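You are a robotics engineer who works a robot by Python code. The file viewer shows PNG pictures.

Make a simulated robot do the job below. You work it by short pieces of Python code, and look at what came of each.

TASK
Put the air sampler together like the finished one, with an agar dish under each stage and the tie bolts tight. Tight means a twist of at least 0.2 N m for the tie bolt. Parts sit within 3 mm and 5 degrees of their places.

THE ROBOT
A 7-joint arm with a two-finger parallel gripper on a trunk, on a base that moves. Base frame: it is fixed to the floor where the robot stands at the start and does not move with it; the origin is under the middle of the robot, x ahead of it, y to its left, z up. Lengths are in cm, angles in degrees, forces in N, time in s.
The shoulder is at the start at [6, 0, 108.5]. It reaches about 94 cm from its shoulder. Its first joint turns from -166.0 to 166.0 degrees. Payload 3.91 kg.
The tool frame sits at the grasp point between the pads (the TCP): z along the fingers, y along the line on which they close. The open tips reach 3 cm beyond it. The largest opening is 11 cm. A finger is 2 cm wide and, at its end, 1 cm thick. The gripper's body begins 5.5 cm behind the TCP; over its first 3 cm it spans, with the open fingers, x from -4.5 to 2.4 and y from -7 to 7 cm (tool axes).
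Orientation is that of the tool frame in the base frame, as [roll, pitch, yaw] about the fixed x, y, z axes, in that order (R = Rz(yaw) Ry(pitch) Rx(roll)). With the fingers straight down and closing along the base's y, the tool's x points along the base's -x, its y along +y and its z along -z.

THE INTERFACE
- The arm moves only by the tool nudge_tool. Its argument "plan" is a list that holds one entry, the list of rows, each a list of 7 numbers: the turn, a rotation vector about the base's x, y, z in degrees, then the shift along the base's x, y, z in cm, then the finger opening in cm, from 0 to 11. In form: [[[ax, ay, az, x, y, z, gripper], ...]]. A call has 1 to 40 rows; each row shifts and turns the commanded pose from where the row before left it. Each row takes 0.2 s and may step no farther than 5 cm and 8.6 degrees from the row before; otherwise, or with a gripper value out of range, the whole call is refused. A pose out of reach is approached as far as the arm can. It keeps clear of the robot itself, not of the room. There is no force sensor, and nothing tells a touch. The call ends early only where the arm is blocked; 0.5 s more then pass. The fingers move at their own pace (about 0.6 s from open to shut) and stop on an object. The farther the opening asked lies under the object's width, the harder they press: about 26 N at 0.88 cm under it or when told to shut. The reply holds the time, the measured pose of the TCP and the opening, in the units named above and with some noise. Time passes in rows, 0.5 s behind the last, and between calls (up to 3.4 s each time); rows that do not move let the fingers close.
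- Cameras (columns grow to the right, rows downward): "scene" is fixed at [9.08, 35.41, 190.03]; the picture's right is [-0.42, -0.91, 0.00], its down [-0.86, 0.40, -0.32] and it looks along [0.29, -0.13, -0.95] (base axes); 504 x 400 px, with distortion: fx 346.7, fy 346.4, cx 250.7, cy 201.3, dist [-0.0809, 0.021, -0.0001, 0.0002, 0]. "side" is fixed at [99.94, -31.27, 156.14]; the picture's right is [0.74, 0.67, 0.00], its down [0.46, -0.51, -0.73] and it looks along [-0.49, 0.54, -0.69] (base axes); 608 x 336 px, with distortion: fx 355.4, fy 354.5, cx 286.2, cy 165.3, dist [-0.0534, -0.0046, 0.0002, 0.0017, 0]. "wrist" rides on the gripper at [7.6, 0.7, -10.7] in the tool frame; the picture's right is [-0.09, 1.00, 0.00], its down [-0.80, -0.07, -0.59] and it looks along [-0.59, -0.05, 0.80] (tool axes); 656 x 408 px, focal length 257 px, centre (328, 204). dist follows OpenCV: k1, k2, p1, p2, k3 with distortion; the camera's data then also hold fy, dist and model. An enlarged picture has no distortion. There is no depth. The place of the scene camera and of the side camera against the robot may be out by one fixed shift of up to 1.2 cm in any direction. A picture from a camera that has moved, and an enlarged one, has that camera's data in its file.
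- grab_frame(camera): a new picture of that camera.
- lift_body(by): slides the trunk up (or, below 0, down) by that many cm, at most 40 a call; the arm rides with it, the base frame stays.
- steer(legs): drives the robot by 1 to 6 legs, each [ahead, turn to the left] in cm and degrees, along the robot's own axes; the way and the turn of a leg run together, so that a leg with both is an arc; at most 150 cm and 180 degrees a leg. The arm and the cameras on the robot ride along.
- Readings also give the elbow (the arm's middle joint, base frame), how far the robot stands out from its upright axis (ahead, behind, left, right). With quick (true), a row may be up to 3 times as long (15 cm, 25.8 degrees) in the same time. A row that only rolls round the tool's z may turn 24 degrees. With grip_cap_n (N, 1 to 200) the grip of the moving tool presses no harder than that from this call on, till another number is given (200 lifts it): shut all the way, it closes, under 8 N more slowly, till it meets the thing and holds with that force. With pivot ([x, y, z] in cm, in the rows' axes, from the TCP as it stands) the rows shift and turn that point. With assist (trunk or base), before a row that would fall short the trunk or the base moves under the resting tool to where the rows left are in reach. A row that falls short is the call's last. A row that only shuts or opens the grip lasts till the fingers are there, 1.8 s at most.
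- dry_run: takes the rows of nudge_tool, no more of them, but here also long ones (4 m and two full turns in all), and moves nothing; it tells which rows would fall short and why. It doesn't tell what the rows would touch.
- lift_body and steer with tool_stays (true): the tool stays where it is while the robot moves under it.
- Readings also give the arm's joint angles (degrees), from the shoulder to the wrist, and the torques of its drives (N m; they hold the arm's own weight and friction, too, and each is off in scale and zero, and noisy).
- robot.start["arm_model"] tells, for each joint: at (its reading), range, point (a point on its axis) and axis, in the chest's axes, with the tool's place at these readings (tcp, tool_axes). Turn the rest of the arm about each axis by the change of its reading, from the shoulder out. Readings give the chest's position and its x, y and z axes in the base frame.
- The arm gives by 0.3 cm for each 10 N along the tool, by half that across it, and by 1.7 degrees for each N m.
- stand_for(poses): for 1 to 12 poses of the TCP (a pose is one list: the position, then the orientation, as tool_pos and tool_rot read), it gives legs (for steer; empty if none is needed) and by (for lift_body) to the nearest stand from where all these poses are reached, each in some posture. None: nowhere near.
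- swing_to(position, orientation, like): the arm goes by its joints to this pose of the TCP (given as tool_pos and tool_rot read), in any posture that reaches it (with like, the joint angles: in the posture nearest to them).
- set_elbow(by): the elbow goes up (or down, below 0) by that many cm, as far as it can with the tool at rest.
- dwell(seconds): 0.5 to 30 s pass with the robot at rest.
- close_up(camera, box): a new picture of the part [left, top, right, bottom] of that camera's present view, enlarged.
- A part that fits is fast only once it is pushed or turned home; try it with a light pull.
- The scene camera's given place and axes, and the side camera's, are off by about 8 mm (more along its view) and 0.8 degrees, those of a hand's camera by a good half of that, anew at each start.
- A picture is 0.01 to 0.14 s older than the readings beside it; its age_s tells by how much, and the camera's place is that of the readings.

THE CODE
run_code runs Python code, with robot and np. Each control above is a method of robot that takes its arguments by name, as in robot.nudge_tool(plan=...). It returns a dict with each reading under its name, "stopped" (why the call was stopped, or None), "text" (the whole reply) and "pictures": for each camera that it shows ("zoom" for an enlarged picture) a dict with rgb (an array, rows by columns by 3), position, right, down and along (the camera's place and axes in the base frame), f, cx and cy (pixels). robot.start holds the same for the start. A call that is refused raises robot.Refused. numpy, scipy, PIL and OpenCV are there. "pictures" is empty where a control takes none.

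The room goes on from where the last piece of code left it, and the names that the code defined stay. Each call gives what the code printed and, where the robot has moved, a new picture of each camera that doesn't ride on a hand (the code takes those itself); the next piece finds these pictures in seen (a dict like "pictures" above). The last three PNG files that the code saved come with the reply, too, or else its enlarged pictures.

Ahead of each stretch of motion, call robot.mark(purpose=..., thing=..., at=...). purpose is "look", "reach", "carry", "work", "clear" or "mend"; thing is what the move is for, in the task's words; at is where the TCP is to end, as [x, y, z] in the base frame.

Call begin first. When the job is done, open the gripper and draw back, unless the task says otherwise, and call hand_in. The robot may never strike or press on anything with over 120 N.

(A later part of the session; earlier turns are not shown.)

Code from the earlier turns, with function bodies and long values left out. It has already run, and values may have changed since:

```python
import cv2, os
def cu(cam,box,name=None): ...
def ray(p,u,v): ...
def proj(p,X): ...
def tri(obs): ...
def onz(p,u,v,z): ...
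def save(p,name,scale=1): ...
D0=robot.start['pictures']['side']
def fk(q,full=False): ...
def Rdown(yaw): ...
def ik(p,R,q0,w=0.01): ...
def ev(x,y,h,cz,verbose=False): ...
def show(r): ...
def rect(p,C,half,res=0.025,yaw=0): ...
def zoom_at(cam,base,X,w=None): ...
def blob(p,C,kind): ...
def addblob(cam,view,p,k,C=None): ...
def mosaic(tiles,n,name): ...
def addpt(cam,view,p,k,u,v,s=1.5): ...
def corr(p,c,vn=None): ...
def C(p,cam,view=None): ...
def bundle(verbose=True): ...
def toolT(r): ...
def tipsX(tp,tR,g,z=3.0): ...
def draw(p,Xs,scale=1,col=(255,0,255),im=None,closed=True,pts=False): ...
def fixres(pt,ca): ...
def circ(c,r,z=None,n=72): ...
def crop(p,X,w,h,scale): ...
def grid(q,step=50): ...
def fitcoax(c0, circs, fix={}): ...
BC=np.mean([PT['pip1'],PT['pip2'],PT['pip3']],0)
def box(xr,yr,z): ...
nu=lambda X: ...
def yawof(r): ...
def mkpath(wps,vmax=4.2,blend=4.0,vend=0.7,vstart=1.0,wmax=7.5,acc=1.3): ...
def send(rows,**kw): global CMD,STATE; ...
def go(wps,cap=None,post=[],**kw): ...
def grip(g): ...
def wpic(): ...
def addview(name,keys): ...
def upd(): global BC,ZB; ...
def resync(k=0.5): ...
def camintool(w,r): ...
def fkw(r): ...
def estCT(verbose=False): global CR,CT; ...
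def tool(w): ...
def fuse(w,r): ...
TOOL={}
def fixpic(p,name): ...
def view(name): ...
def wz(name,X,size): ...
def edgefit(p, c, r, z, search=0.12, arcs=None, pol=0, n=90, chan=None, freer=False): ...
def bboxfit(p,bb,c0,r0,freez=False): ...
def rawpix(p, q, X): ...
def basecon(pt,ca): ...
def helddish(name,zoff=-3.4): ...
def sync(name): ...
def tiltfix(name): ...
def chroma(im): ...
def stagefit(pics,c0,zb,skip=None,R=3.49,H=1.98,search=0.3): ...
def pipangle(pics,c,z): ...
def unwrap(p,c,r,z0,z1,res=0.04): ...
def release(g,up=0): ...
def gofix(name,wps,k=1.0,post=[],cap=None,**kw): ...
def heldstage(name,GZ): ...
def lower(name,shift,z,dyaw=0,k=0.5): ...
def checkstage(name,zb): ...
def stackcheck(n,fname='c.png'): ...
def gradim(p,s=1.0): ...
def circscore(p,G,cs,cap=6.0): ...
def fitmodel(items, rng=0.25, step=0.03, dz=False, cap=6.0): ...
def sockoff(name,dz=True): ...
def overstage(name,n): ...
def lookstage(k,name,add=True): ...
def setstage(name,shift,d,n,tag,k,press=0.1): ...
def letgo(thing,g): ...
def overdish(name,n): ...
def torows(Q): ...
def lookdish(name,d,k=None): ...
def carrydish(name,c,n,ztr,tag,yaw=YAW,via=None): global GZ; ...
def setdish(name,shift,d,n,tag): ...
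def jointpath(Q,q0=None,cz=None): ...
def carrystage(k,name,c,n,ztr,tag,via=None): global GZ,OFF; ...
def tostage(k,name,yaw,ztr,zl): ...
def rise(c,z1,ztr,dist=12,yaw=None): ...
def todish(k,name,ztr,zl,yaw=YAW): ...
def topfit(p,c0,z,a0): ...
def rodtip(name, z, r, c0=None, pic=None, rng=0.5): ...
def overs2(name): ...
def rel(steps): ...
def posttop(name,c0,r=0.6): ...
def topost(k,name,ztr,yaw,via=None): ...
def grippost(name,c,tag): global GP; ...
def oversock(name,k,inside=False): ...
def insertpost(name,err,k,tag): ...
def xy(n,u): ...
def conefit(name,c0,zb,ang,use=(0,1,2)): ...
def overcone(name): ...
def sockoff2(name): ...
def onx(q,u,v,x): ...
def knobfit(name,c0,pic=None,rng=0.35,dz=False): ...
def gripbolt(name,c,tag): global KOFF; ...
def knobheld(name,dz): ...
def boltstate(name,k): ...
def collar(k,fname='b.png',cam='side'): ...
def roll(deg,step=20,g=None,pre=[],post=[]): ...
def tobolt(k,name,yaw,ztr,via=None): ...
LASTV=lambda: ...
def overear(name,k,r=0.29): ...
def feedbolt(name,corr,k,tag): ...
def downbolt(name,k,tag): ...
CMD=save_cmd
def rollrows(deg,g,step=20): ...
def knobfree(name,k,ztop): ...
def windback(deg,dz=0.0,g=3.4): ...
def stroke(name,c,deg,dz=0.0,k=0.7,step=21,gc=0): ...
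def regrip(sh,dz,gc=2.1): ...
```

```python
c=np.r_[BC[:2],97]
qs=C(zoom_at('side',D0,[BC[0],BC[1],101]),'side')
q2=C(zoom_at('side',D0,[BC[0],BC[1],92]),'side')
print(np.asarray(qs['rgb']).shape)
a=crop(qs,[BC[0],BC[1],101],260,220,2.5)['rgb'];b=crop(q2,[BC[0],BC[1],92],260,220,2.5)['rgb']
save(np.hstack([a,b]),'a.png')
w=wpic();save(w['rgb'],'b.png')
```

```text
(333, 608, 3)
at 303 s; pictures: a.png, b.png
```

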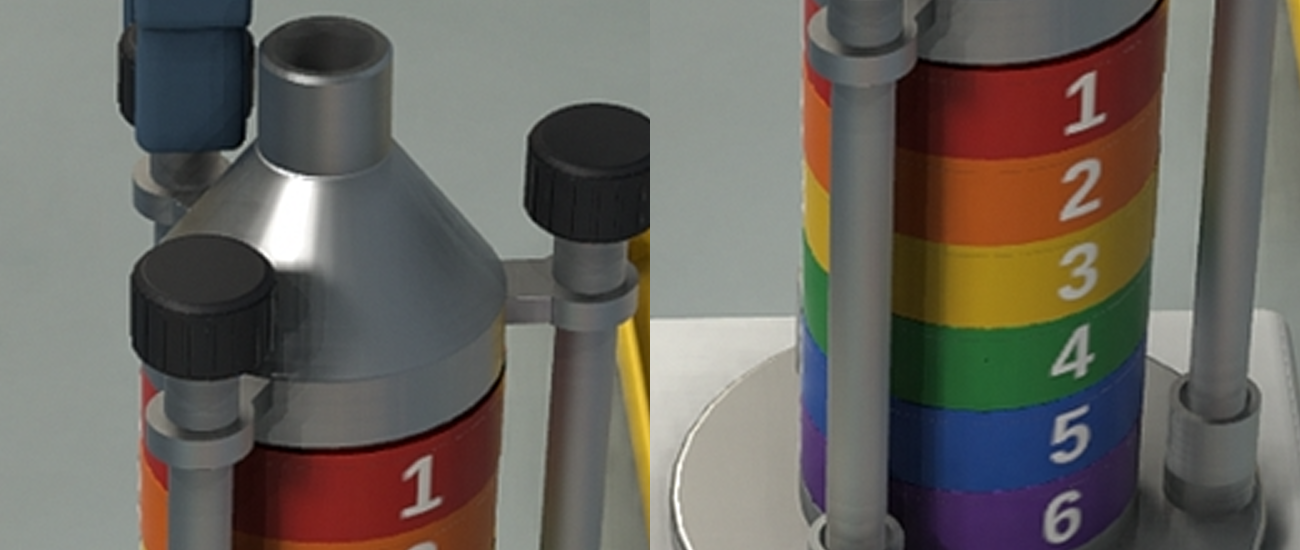

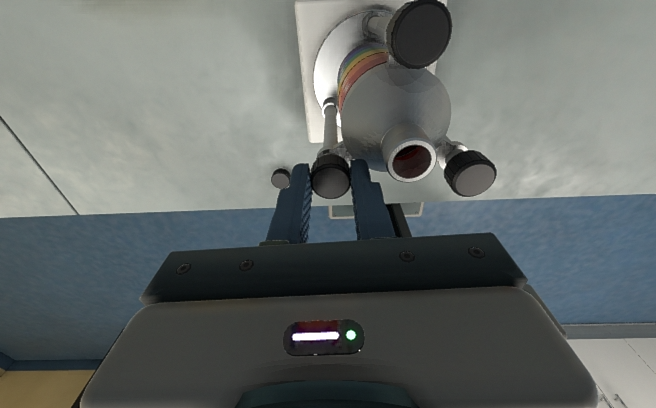

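```python
def stackpic(fname='a.png'):
    qs=C(zoom_at('side',D0,[BC[0],BC[1],101]),'side')
    a=crop(qs,[BC[0],BC[1],101.3],290,230,3.6)
    save(a['rgb'],fname);return a
TILTED=stackpic('t.png')
robot.mark(purpose='mend',thing='tie bolt (left)',at=[41.77,37.30,105.6])
r=roll(160,step=21)
a=stackpic();g=collar('s3')
```

```text
t 305.2 cmd [ 41.77  37.21 105.56  25.     2.1 ] err [0.02 0.13 0.  ] rot [179.9, 0.1] dyaw -0.0 gap 2.47 
  q [-49.6, 22.7, -28.8, 120.2, 16.6, 40.6, 27.4] tq [0.56, -14.36, -2.1, -4.73, -0.28, 0.49, -0.02] chest z 116.3
collar gap 0.03 [ 0.07 -0.04]
at 305 s; pictures: scene, side, t.png, a.png, b.png
```

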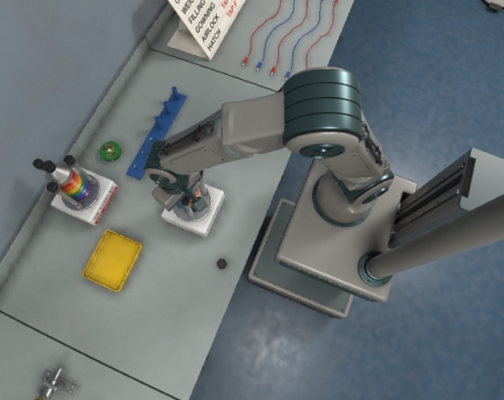

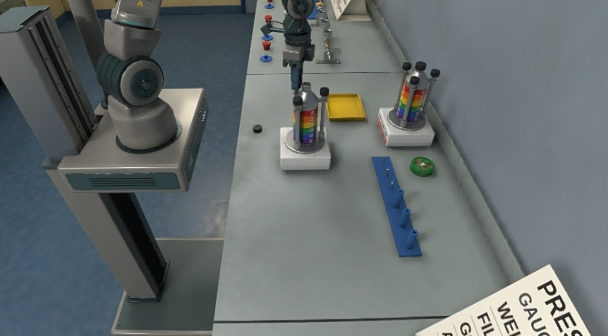

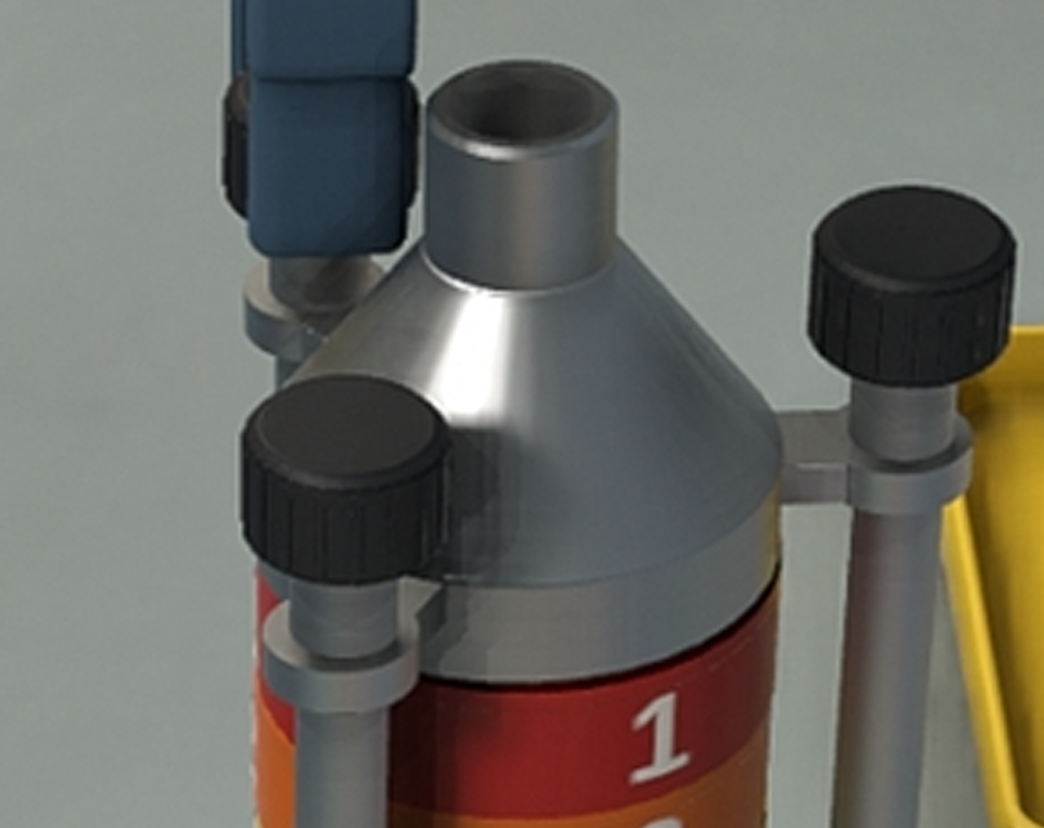

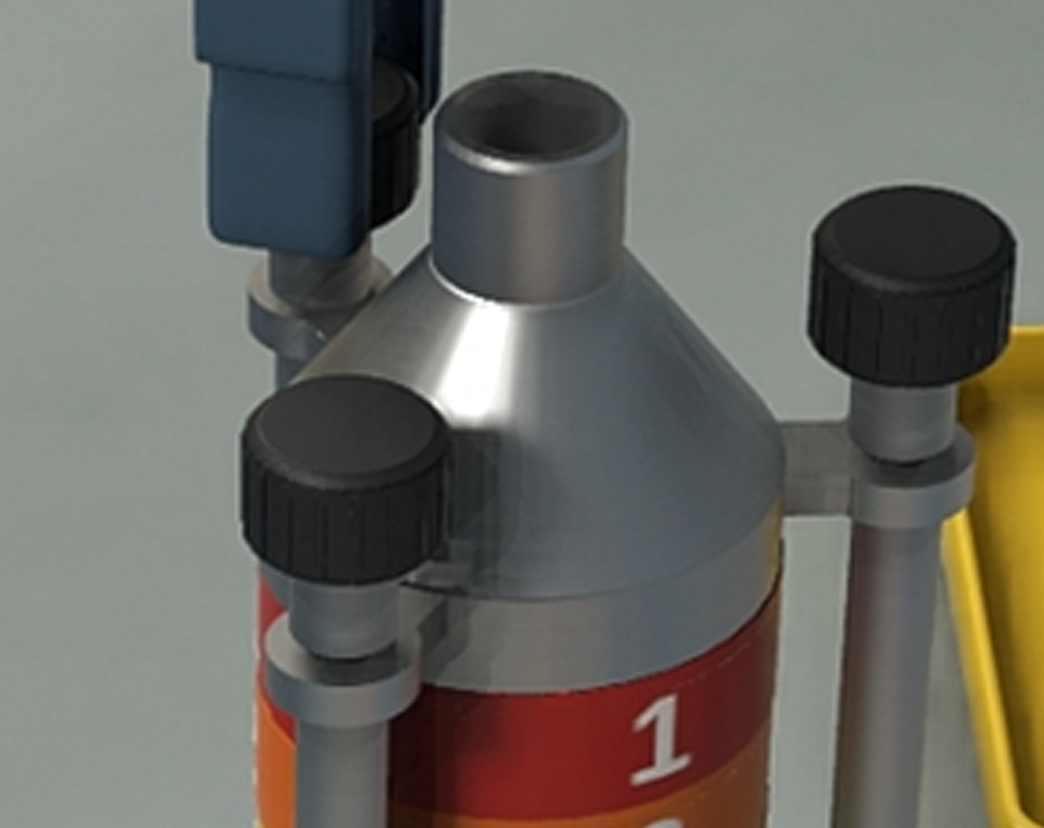

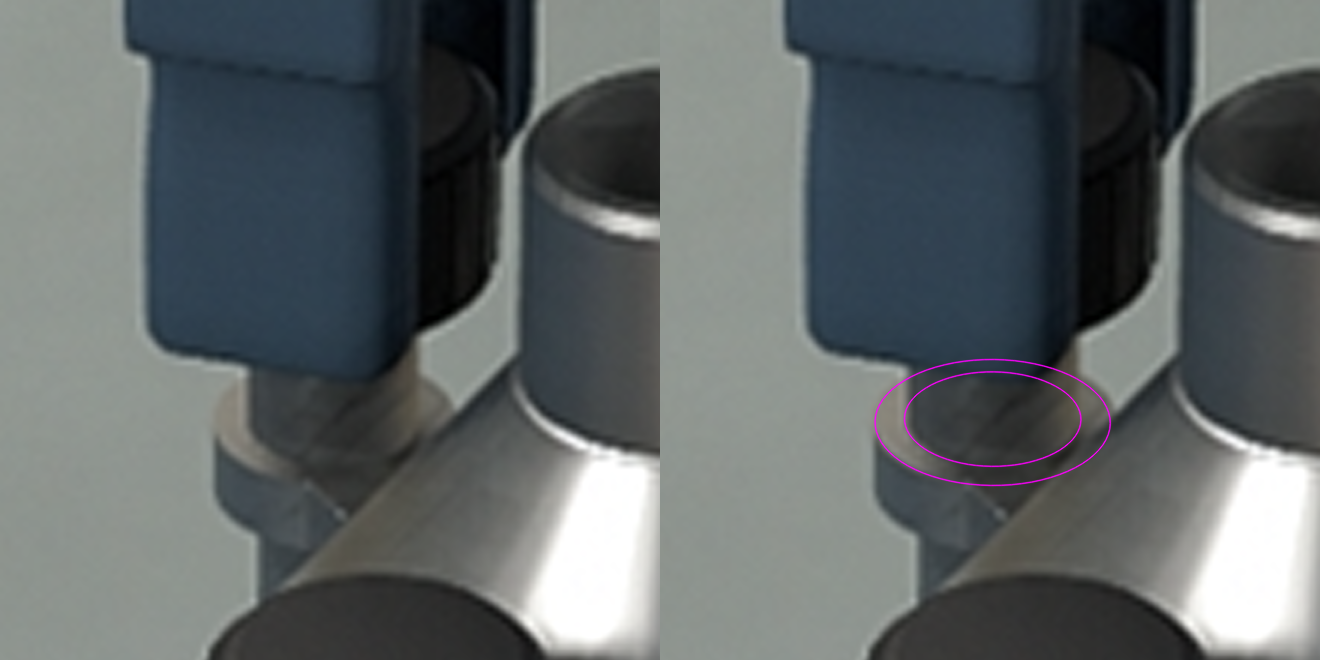

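```python
TURN={'s3':1360,'s1':360,'s2':340}
AX={'s3':np.array([41.76,37.30]),'s1':np.array([47.66,30.98]),'s2':np.array([50.22,39.28])}
def hoprows(k,yaw,z,g=3.5,zt=110.2,wmax=8.2):
    y0=CMD[3];d=yaw-y0;p=AX[k]
    wps=[[CMD[0],CMD[1],zt,y0+0.27*d,g],[p[0],p[1],zt,y0+0.72*d,g],[p[0],p[1],z,yaw,g]]
    Q=mkpath(wps,vmax=2.6,blend=2.0,vend=0.9,vstart=1.0,wmax=wmax)
    Q[1:,4]=g
    return [grip(g)]+torows(Q),Q
for yaw in (200,215,225,235):
    rows,Q=hoprows('s2',yaw,106.1)
    print(yaw,len(rows),robot.dry_run(plan=[rows[:40]])['text'][:400])
print(np.round(Q,2))
```

```text
200 26 every row is in reach
215 28 every row is in reach
225 29 every row is in reach
235 30 every row is in reach
[[ 41.77  37.21 105.56  25.     2.1 ]
 [ 41.77  37.21 105.81  28.03   3.5 ]
 [ 41.77  37.21 106.28  33.78   3.5 ]
 [ 41.77  37.21 106.92  41.65   3.5 ]
 [ 41.77  37.21 107.57  49.53   3.5 ]
 [ 41.77  37.21 108.21  57.41   3.5 ]
 [ 41.77  37.21 108.86  65.29   3.5 ]
 [ 41.77  37.21 109.5   73.16   3.5 ]
 [ 41.88  37.24 110.05  81.09   3.5 ]
 [ 42.43  37.37 110.2   89.     3.5 ]
 [ 43.12  37.54 110.2   96.81   3.5 ]
 [ 43.82  37.71 110.2  104.63   3.5 ]
 [ 44.52  37.89 110.2  112.44   3.5 ]
 [ 45.22  38.06 110.2  120.25   3.5 ]
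 [ 45.92  38.23 110.2  128.06   3.5 ]
 [ 46.62  38.4  110.2  135.88   3.5 ]
 [ 47.31  38.57 110.2  143.69   3.5 ]
 [ 48.01  38.74 110.2  151.5    3.5 ]
 [ 48.71  38.91 110.2  159.32   3.5 ]
 [ 49.41  39.08 110.2  167.13   3.5 ]
 [ 50.02  39.23 110.13 175.     3.5 ]
 [ 50.22  39.28 109.73 182.99   3.5 ]
 [ 50.22  39.28 109.17 190.94   3.5 ]
 [ 50.22  39.28 108.62 198.88   3.5 ]
 [ 50.22  39.28 108.06 206.83   3.5 ]
 [ 50.22  39.28 107.51 214.77   3.5 ]
 [ 50.22  39.28 106.97 222.54   3.5 ]
 [ 50.22  39.28 106.56 228.4    3.5 ]
 [ 50.22  39.28 106.29 232.25   3.5 ]
 [ 50.22  39.28 106.1  235.     3.5 ]]
at 305 s; pictures: scene, side
```

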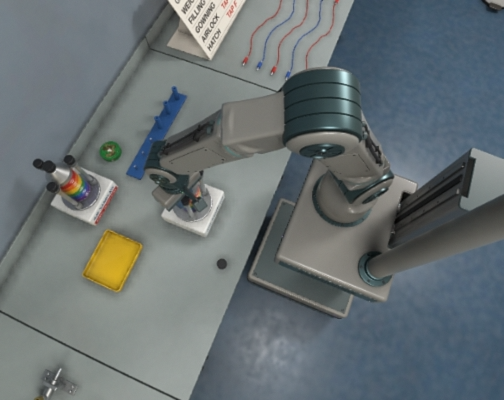

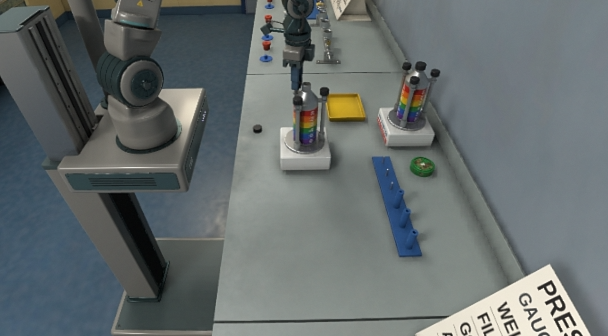

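```python
rows,Q=hoprows('s2',230,106.1)
robot.mark(purpose='reach',thing='tie bolt (far)',at=[*AX['s2'],106.1])
r=send(rows);print(r['text'].split('joints allow')[1][:50])
c,q=knobfree('s2a','s2',103.85)
print(TOOL['s2a'][0])
save(draw(q,[circ(c[:2],1.3,103.75),circ(c[:2],1.3,102.43)]),'a.png')
```

```text
t 311.5 cmd [ 50.22  39.28 106.1  230.     3.5 ] err [-0.09  0.07  0.09] rot [179.8, -0.2] dyaw -0.2 gap 3.52 
  q [-8.5, 26.5, 10.4, 108.9, -6.8, 45.1, -164.6] tq [0.37, -17.63, -0.12, -6.49, -0.13, -0.03, -0.01] chest z 116.21
 a turn about the tool's z of: [360.0, -50.0]
trun
knob [ 50.12  39.26 103.85] 0.82 in tool [-0.08  0.06  2.28]
[ 50.11  39.36 106.13]
at 312 s; pictures: scene, side, a.png
```

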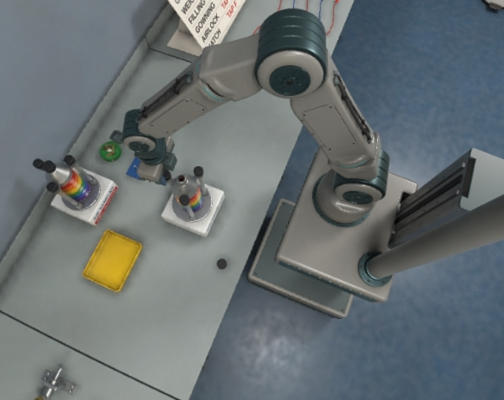

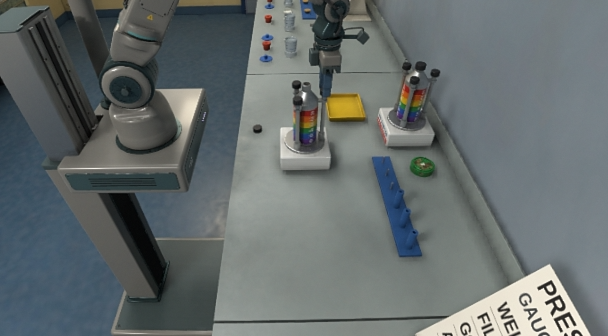

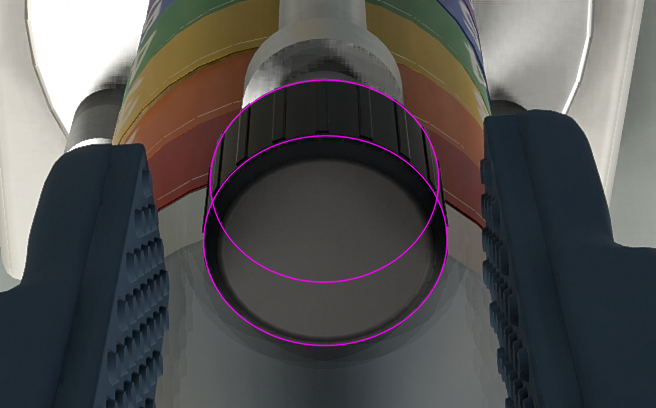

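```python
def chk(rows):
    tt=robot.dry_run(plan=[rows])['text'];assert tt.startswith('every'),tt
    return rows
robot.mark(purpose='work',thing='tie bolt (far)',at=[*AX['s2'],105.8])
r=send(chk(regrip([0.02,-0.05],-0.35)+rollrows(-340,2.1,22)));TURN['s2']+=340
r=send(chk([[0,0,0,0,0,0.15,3.4],grip(3.4)]+rollrows(340,3.4,23)+regrip([0,0],-0.25)))
r=send(chk(rollrows(-340,2.1,22)));TURN['s2']+=340
boltstate('s2b','s2');g=collar('s2');print(TURN)
```

```text
t 316.4 cmd [  50.24   39.23  105.75 -110.      2.1 ] err [-0.01 -0.02 -0.15] rot [-179.9, -0.3] dyaw -0.5 gap 2.52 
  q [-63.3, 45.3, -65.3, 109.3, 49.1, 59.1, 128.9] tq [0.25, -16.86, -6.98, -6.23, 0.18, 0.1, 0.02] chest z 116.23
t 320.9 cmd [ 50.24  39.23 105.65 230.     2.1 ] err [ 0.02  0.02 -0.05] rot [179.7, -0.1] dyaw -0.1 gap 2.52 
  q [-6.2, 27.2, 13.1, 109.0, -8.8, 44.6, -163.2] tq [0.57, -17.14, -0.15, -6.2, -0.17, 0.1, 0.04] chest z 116.21
t 324.8 cmd [  50.24   39.23  105.65 -110.      2.1 ] err [-0.01  0.12 -0.13] rot [-179.9, -0.3] dyaw -0.2 gap 2.52 
  q [-63.6, 46.0, -65.8, 109.2, 49.8, 59.5, 128.2] tq [-0.02, -16.86, -7.66, -5.9, 0.1, -0.16, 0.01] chest z 116.44
tool [ 50.19  39.37 105.62] knob in hand [-0.03  0.01  1.8 ] 0.83 tool-axis [-0.06  0.14]
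collar gap 0.11 [ 0.1  -0.05]
{'s3': 1360, 's1': 360, 's2': 1020}
at 325 s; pictures: scene, side, a.png, b.png
```

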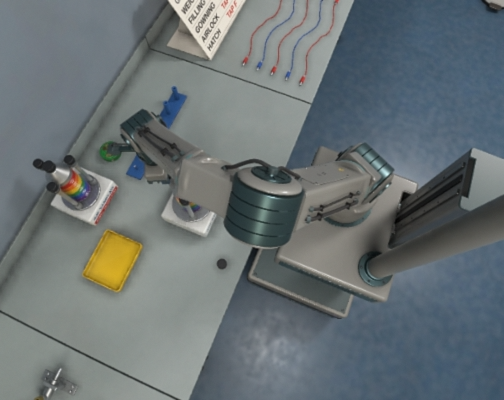

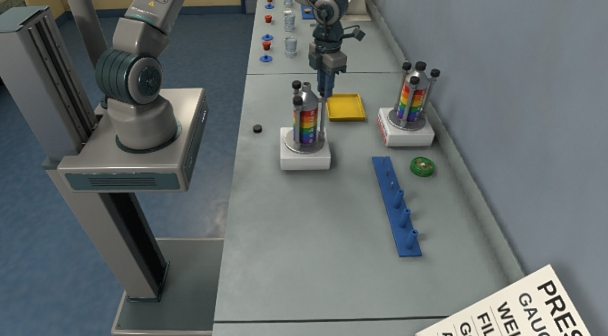

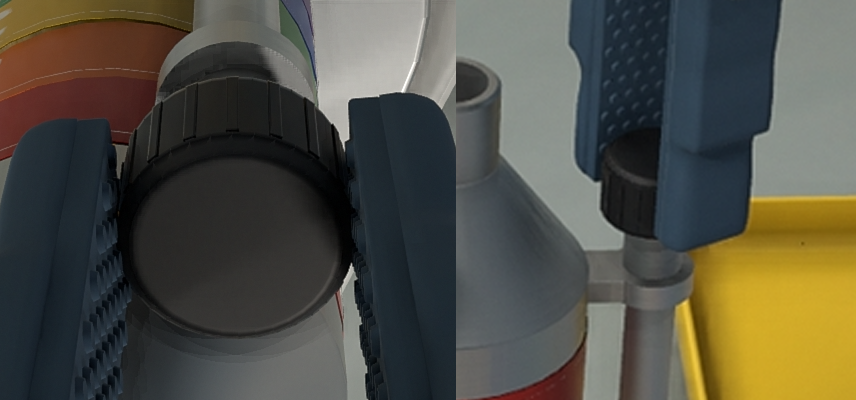

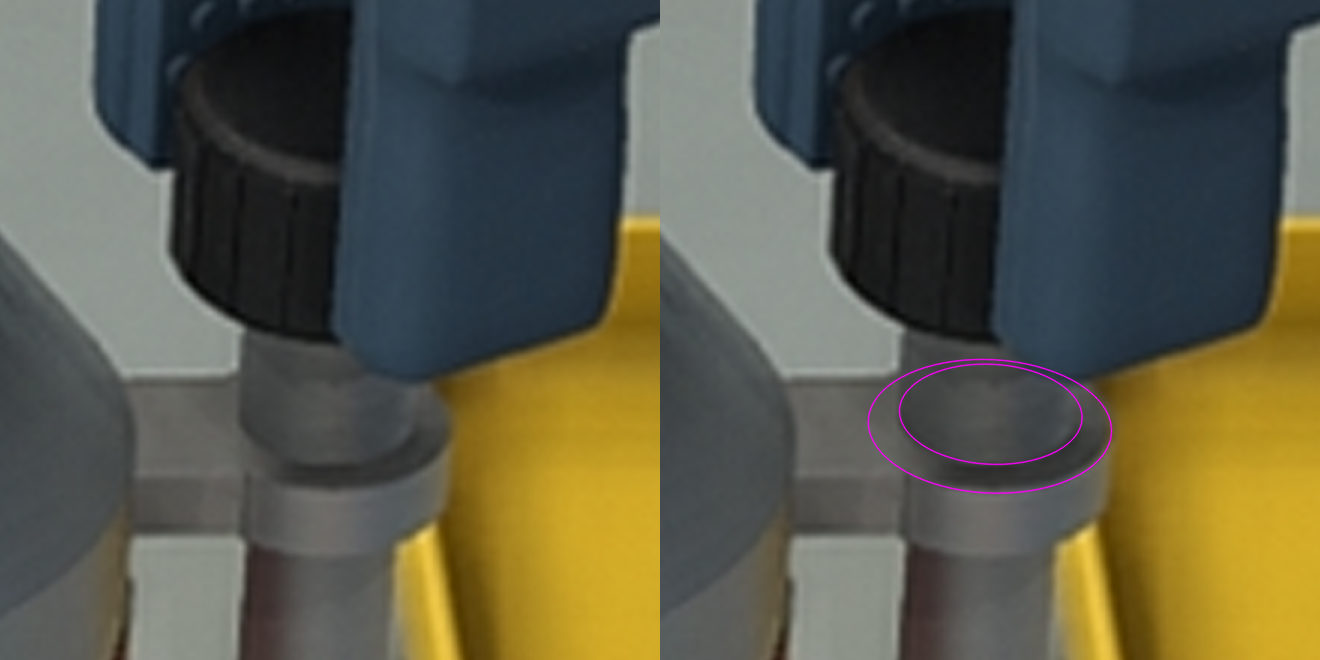

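```python
FLAT=stackpic('t.png')
robot.mark(purpose='work',thing='tie bolt (far)',at=[*AX['s2'],105.55])
r=send(chk([[0,0,0,0,0,0.22,3.4],grip(3.4)]+rollrows(290,3.4,23)+regrip([0,0],-0.3)))
r=send(chk(rollrows(-290,2.1,22)));TURN['s2']+=290
a=stackpic('a.png');g=collar('s2');print(TURN)
def shiftof(a,b,box):
    l,t,r_,b_=box
    A=cv2.cvtColor(np.asarray(a['rgb']).astype(np.uint8),cv2.COLOR_RGB2GRAY).astype(np.float32)
    B=cv2.cvtColor(np.asarray(b['rgb']).astype(np.uint8),cv2.COLOR_RGB2GRAY).astype(np.float32)
    m=cv2.matchTemplate(B[t-25:b_+25,l-25:r_+25],A[t:b_,l:r_],cv2.TM_CCOEFF_NORMED)
    j,i=np.unravel_index(m.argmax(),m.shape);return i-25,j-25,round(float(m.max()),2)
BOX={'neck':(420,55,640,200),'ear1':(255,640,430,740),'ear3':(235,280,330,370),'ear2':(780,470,980,540)}
for k,b in BOX.items():print(k,shiftof(FLAT,a,b))
```

```text
t 328.9 cmd [ 50.24  39.23 105.57 180.     2.1 ] err [ 0.03  0.07 -0.08] rot [179.9, -0.1] dyaw -0.2 gap 2.52 
  q [-15.8, 26.8, 1.1, 109.1, -0.8, 44.2, -120.0] tq [0.18, -17.6, -0.57, -6.38, -0.03, 0.05, 0.0] chest z 116.33
t 332.4 cmd [  50.24   39.23  105.57 -110.      2.1 ] err [-0.06  0.06  0.01] rot [179.9, -0.1] dyaw -0.2 gap 2.52 
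  q [-63.9, 46.3, -66.3, 109.3, 50.1, 59.7, 128.0] tq [-0.37, -16.6, -7.72, -6.13, 0.08, -0.28, 0.05] chest z 116.34
collar gap 0.09 [ 0.15 -0.12]
{'s3': 1360, 's1': 360, 's2': 1310}
neck (np.int64(0), np.int64(2), 1.0)
ear1 (np.int64(-1), np.int64(1), 0.99)
ear3 (np.int64(1), np.int64(0), 0.99)
ear2 (np.int64(0), np.int64(4), 0.99)
at 332 s; pictures: scene, side, t.png, a.png, b.png
```

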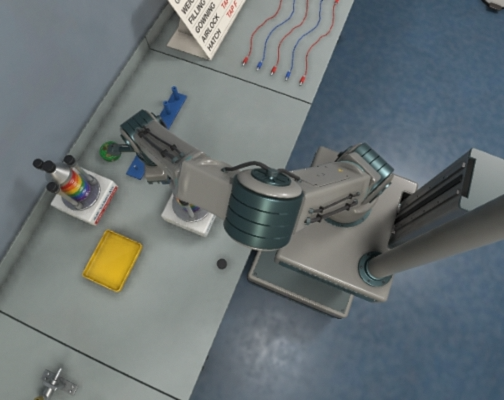

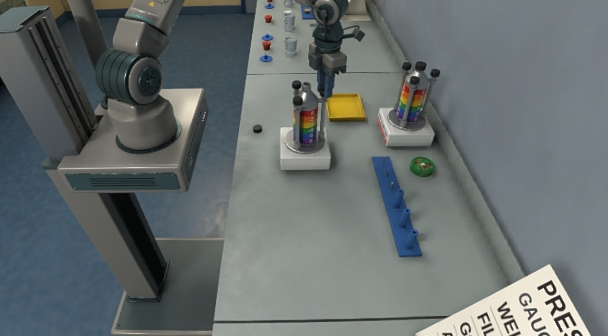

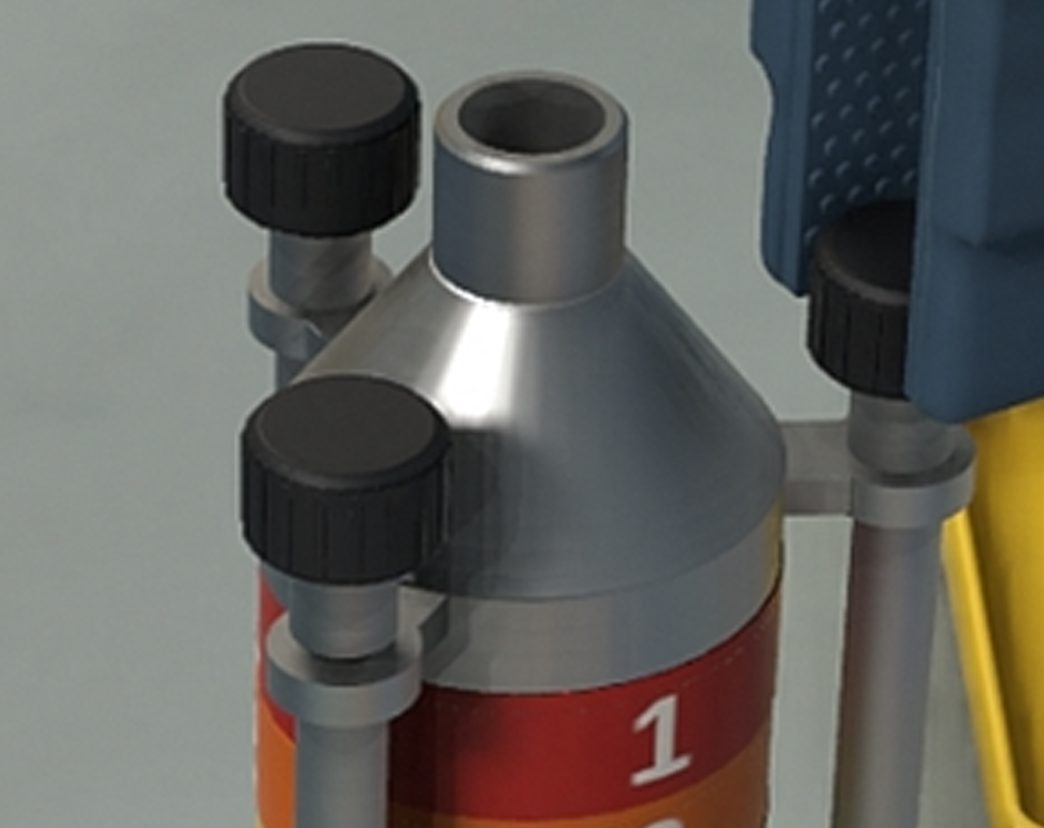

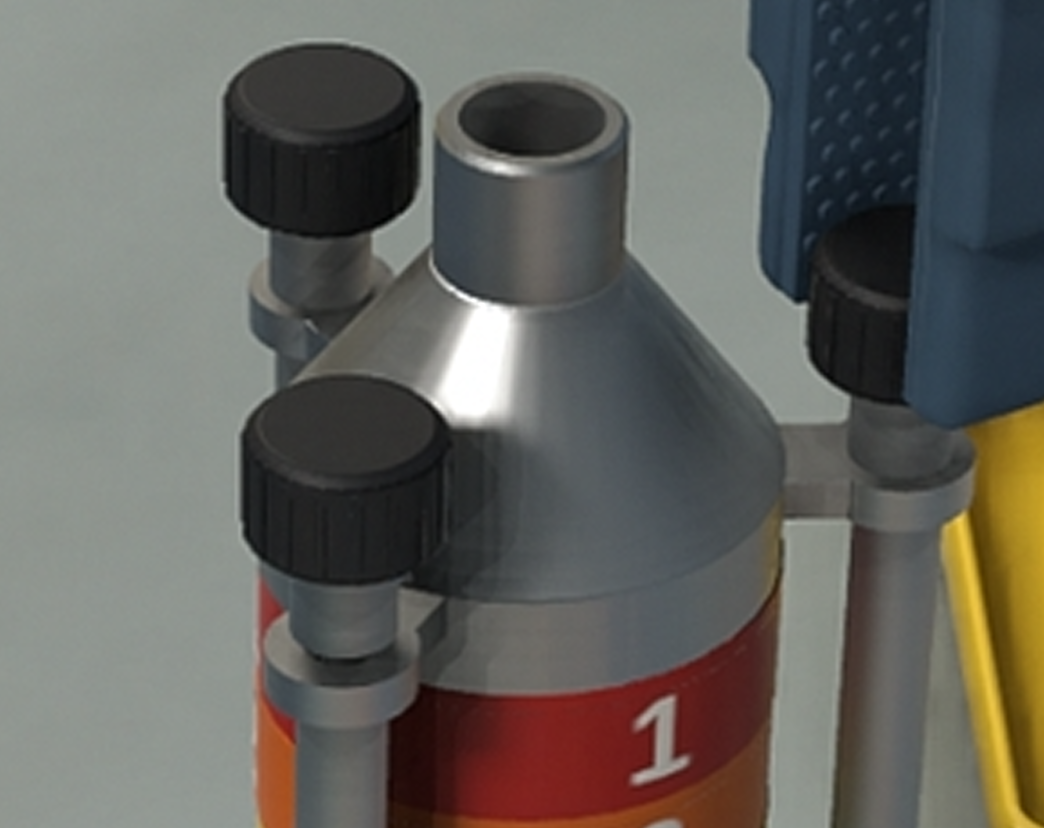

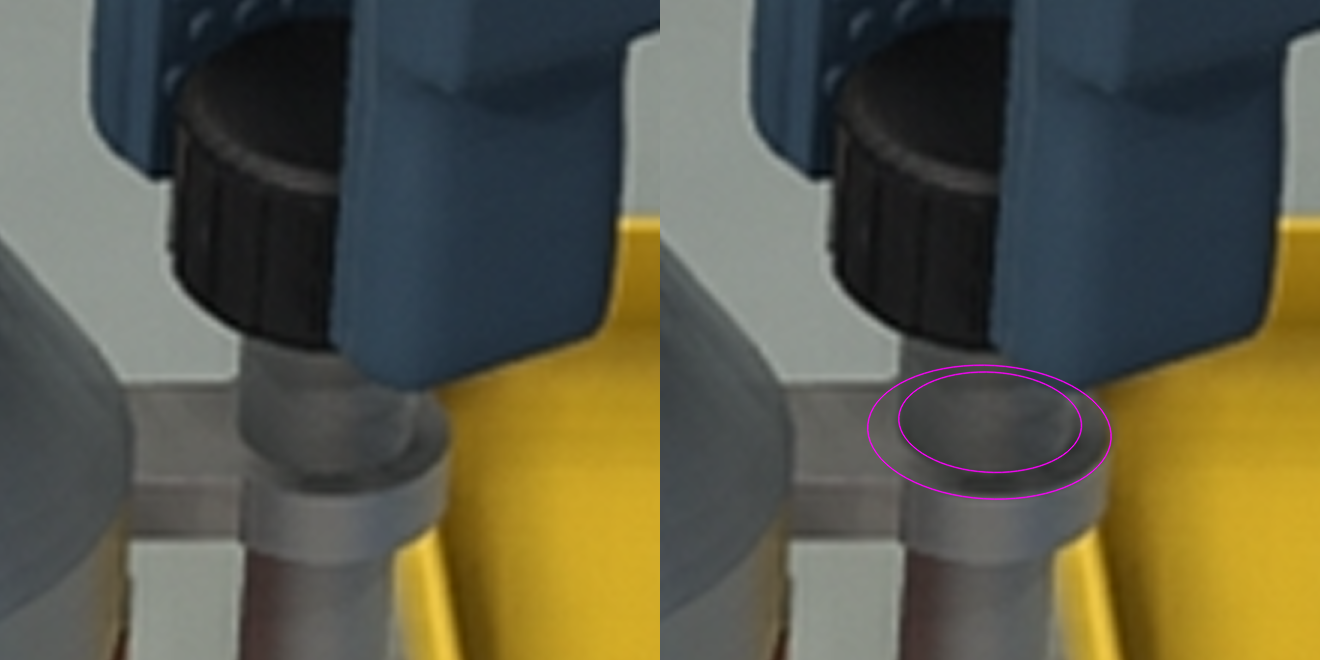

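```python
def hoprows(k,yaw,z,g=3.5,zt=110.2,wmax=8.2,f0=0.27,f1=0.76):
    y0=CMD[3];d=yaw-y0;p=AX[k]
    wps=[[CMD[0],CMD[1],zt,y0+f0*d,g],[p[0],p[1],zt,y0+f1*d,g],[p[0],p[1],z,yaw,g]]
    Q=mkpath(wps,vmax=2.6,blend=2.0,vend=0.8,vstart=1.0,wmax=wmax)
    Q[1:,4]=g
    return [grip(g)]+torows(Q),Q
AX['s2']=np.array([50.23,39.25])
rows,Q=hoprows('s1',235,106.1,wmax=15)
print(np.round(Q,2),len(rows))
try: print(robot.dry_run(plan=[rows])['text'])
except Exception as e: print(e)
```

```text
[[  50.24   39.23  105.57 -110.      2.1 ]
 [  50.24   39.23  105.84 -104.52    3.5 ]
 [  50.24   39.23  106.36  -94.13    3.5 ]
 [  50.24   39.23  107.07  -79.88    3.5 ]
 [  50.24   39.23  107.77  -65.64    3.5 ]
 [  50.24   39.23  108.48  -51.4     3.5 ]
 [  50.24   39.23  109.19  -37.15    3.5 ]
 [  50.23   39.2   109.87  -22.87    3.5 ]
 [  50.11   38.81  110.19   -8.41    3.5 ]
 [  49.89   38.12  110.2     5.82    3.5 ]
 [  49.68   37.43  110.2    20.03    3.5 ]
 [  49.46   36.74  110.2    34.24    3.5 ]
 [  49.24   36.04  110.2    48.45    3.5 ]
 [  49.03   35.35  110.2    62.66    3.5 ]
 [  48.81   34.66  110.2    76.88    3.5 ]
 [  48.59   33.96  110.2    91.09    3.5 ]
 [  48.38   33.27  110.2   105.3     3.5 ]
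 [  48.16   32.58  110.2   119.51    3.5 ]
 [  47.94   31.88  110.2   133.72    3.5 ]
 [  47.74   31.24  110.15  148.      3.5 ]
 [  47.66   30.98  109.69  162.46    3.5 ]
 [  47.66   30.98  108.99  176.71    3.5 ]
 [  47.66   30.98  108.28  190.96    3.5 ]
 [  47.66   30.98  107.58  205.2     3.5 ]
 [  47.66   30.98  106.98  217.29    3.5 ]
 [  47.66   30.98  106.55  225.88    3.5 ]
 [  47.66   30.98  106.32  230.62    3.5 ]
 [  47.66   30.98  106.1   235.      3.5 ]] 28
every row is in reach
at 332 s; pictures: scene, side
```

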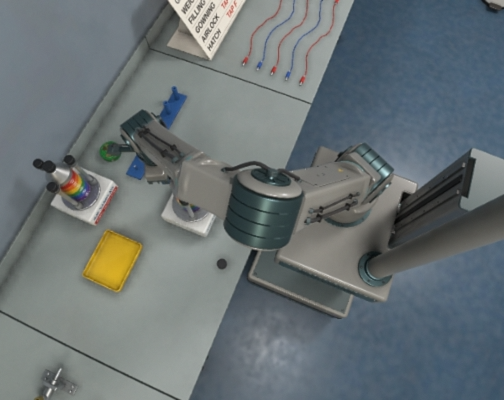

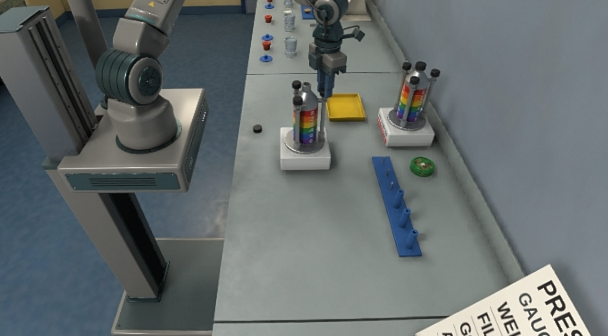

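```python
robot.mark(purpose='reach',thing='tie bolt (right)',at=[*AX['s1'],106.1])
r=send(rows,quick=True);print(r['text'].split('joints allow')[1][:50])
c,q=knobfree('s1a','s1',103.85)
print(TOOL['s1a'][0])
save(draw(q,[circ(c[:2],1.3,103.75),circ(c[:2],1.3,102.43)]),'a.png')
```

```text
t 338.7 cmd [ 47.66  30.98 106.1  235.     3.5 ] err [-0.02  0.07  0.02] rot [179.9, -0.3] dyaw 0.1 gap 3.51 
  q [-2.1, 16.9, 13.1, 125.2, -6.4, 38.1, -172.9] tq [-0.09, -14.12, -0.46, -6.01, 0.0, 0.02, -0.02] chest z 116.34
 a turn about the tool's z of: [360.0, -50.0]
trun
knob [ 47.6   30.89 103.85] 0.99 in tool [-0.13  0.04  2.25]
[ 47.63  31.02 106.1 ]
at 339 s; pictures: scene, side, a.png
```

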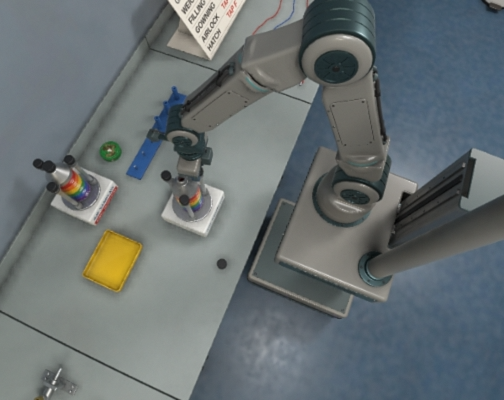

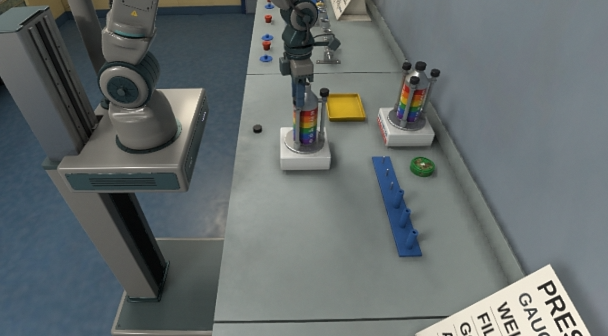

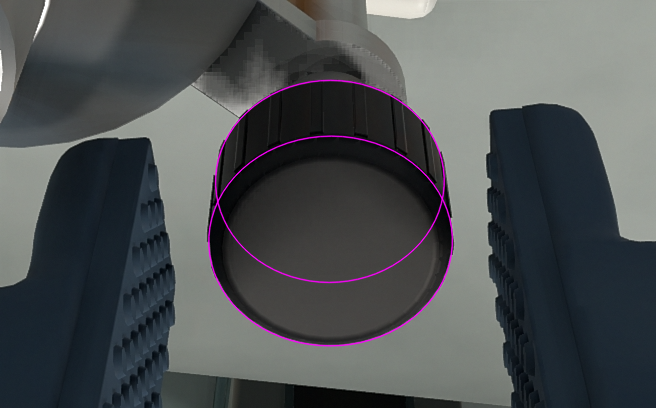

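```python
robot.mark(purpose='work',thing='tie bolt (right)',at=[*AX['s1'],105.7])
r=send(chk(regrip([0.0,-0.05],-0.35)+rollrows(-375,2.1,22)));TURN['s1']+=375
r=send(chk([[0,0,0,0,0,0.15,3.4],grip(3.4)]+rollrows(375,3.4,23)+regrip([0,0],-0.25)))
r=send(chk(rollrows(-375,2.1,22)));TURN['s1']+=375
print(r['text'].split('joints allow')[1][:50])
boltstate('s1b','s1');g=collar('s1');print(TURN)
a=stackpic('t.png')
for k,b in BOX.items():print(k,shiftof(FLAT,a,b))
```

```text
t 343.9 cmd [  47.66   30.93  105.75 -140.      2.1 ] err [-0.07  0.05 -0.21] rot [179.7, -0.2] dyaw -0.2 gap 2.53 
  q [-66.3, 32.0, -64.2, 125.2, 40.3, 47.2, 158.7] tq [-0.45, -13.92, -5.24, -6.75, 0.17, 0.04, 0.02] chest z 116.33
t 349.2 cmd [ 47.66  30.93 105.65 235.     2.1 ] err [-0.08  0.03 -0.12] rot [-179.9, 0.1] dyaw -0.0 gap 2.5 
  q [4.9, 18.3, 21.2, 125.2, -10.5, 38.2, -168.8] tq [-0.21, -13.5, 0.61, -6.24, -0.09, 0.06, 0.02] chest z 116.31
t 353.4 cmd [  47.66   30.93  105.65 -140.      2.1 ] err [ 0.02  0.   -0.06] rot [-180.0, -0.1] dyaw -0.1 gap 2.5 
  q [-64.0, 29.9, -60.9, 125.2, 37.5, 45.8, 161.1] tq [-0.07, -13.7, -4.58, -7.41, 0.25, 0.13, 0.01] chest z 116.28
 a turn about the tool's z of: [40.0, -360.0]
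trun
tool [ 47.64  30.98 105.55] knob in hand [-0.01  0.02  1.8 ] 0.87 tool-axis [-0.05  0.02]
collar gap 0.08 [-0.04 -0.03]
{'s3': 1360, 's1': 1110, 's2': 1310}
neck (np.int64(3), np.int64(1), 0.4)
ear1 (np.int64(0), np.int64(-1), 0.94)
ear3 (np.int64(-5), np.int64(-8), 0.82)
ear2 (np.int64(0), np.int64(1), 0.99)
at 353 s; pictures: scene, side, a.png, b.png, t.png
```

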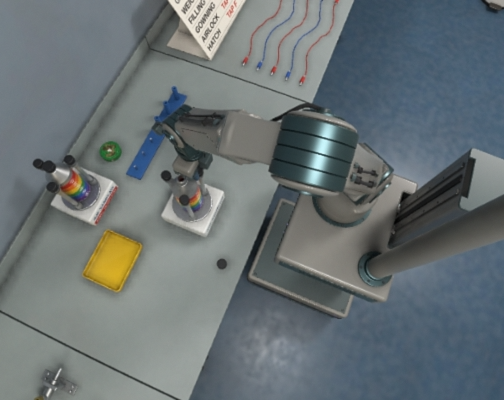

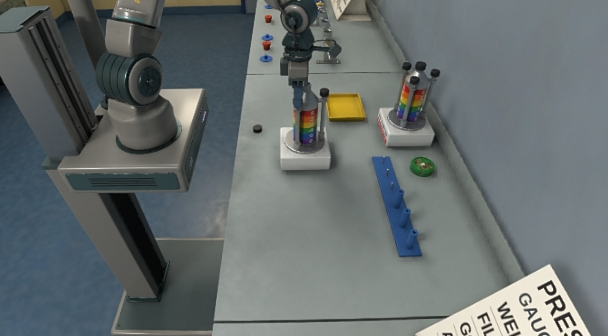

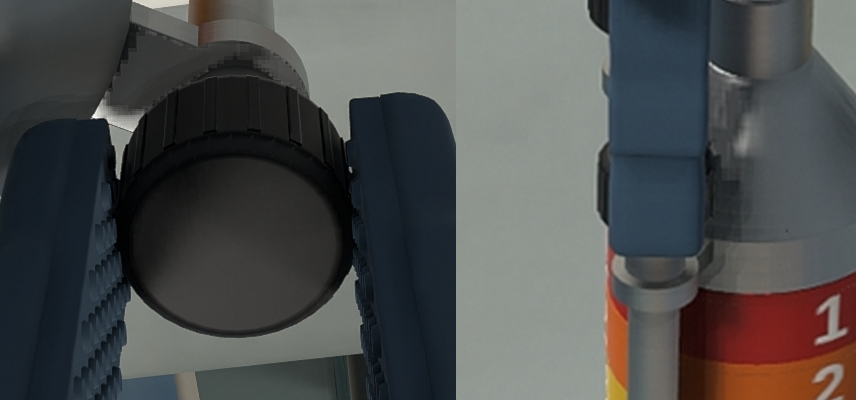

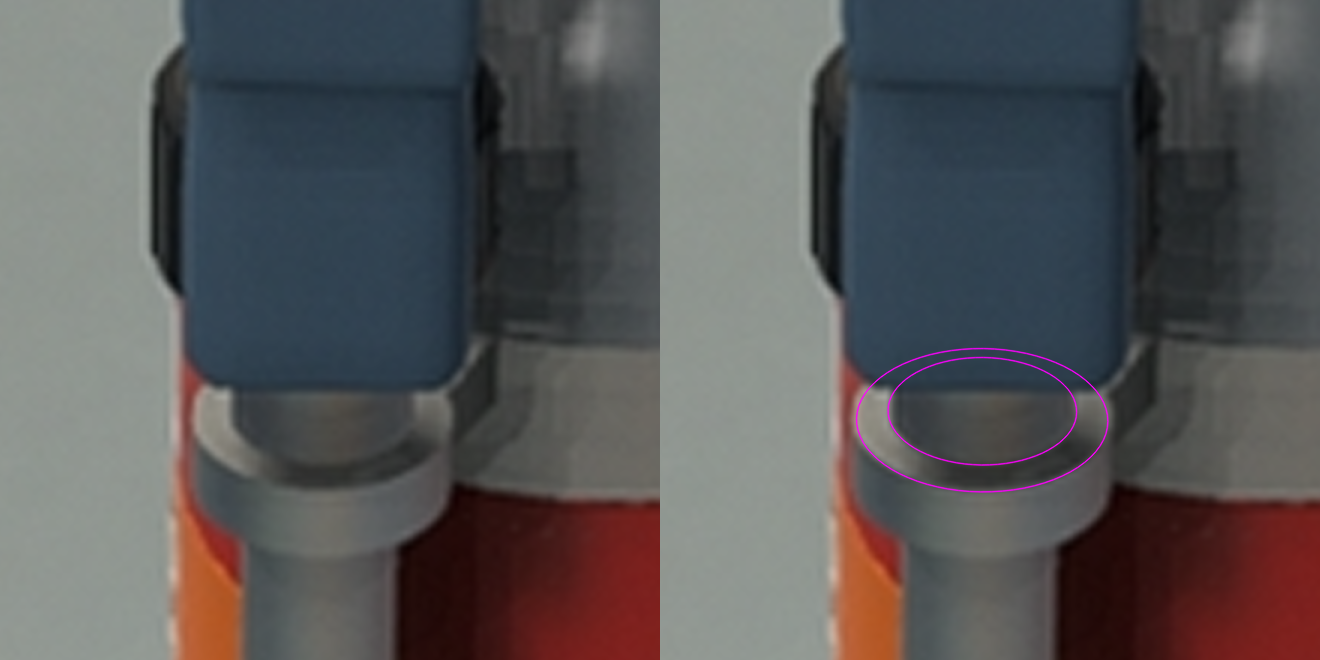

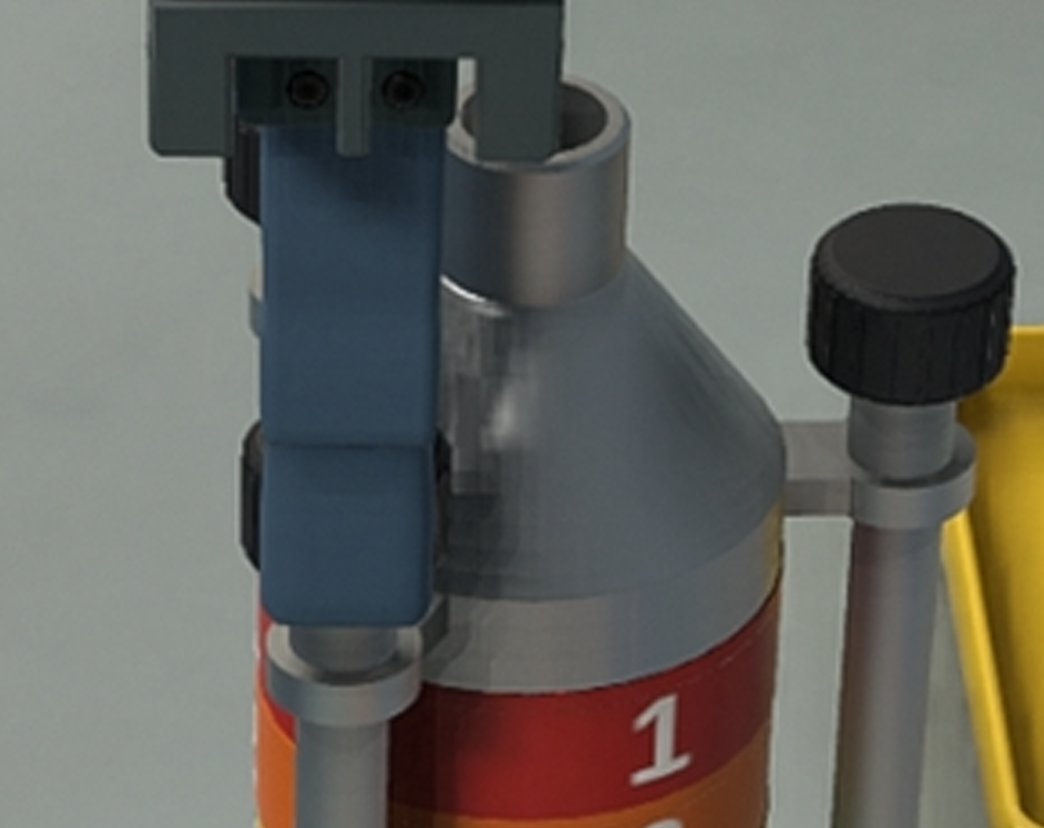

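```python
robot.mark(purpose='work',thing='tie bolt (right)',at=[*AX['s1'],105.55])
r=send(chk([[0,0,0,0,0,0.22,3.4],grip(3.4)]+rollrows(380,3.4,23)+regrip([0,0],-0.3)))
r=send(chk(rollrows(-290,2.1,21)));TURN['s1']+=290
print(r['text'].split('joints allow')[1][:50])
boltstate('s1c','s1');print(TURN)
a=stackpic('t.png')
for k,b in BOX.items():print(k,shiftof(FLAT,a,b))
```

```text
t 358.7 cmd [ 47.66  30.93 105.57 240.     2.1 ] err [-0.02 -0.03  0.06] rot [179.8, 0.1] dyaw -0.2 gap 2.5 
  q [9.9, 19.0, 27.1, 125.2, -14.1, 38.7, -170.4] tq [0.29, -13.43, 1.07, -6.08, 0.02, -0.14, -0.06] chest z 116.32
t 362.1 cmd [ 47.66  30.93 105.57 -50.     2.1 ] err [ 0.01 -0.04 -0.02] rot [-180.0, -0.2] dyaw -0.0 gap 2.5 
  q [-40.7, 19.7, -31.1, 125.3, 16.3, 38.7, 90.7] tq [-0.08, -12.98, -2.14, -6.11, 0.13, 0.06, 0.07] chest z 116.32
 a turn about the tool's z of: [130.0, -340.0]
tru
tool [ 47.63  30.96 105.48] knob in hand [0.07 0.03 1.8 ] 0.81 tool-axis [-0.06  0.  ]
{'s3': 1360, 's1': 1400, 's2': 1310}
neck (np.int64(0), np.int64(4), 0.53)
ear1 (np.int64(0), np.int64(2), 0.91)
ear3 (np.int64(12), np.int64(7), 0.68)
ear2 (np.int64(-1), np.int64(1), 0.98)
at 362 s; pictures: scene, side, a.png, t.png
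```

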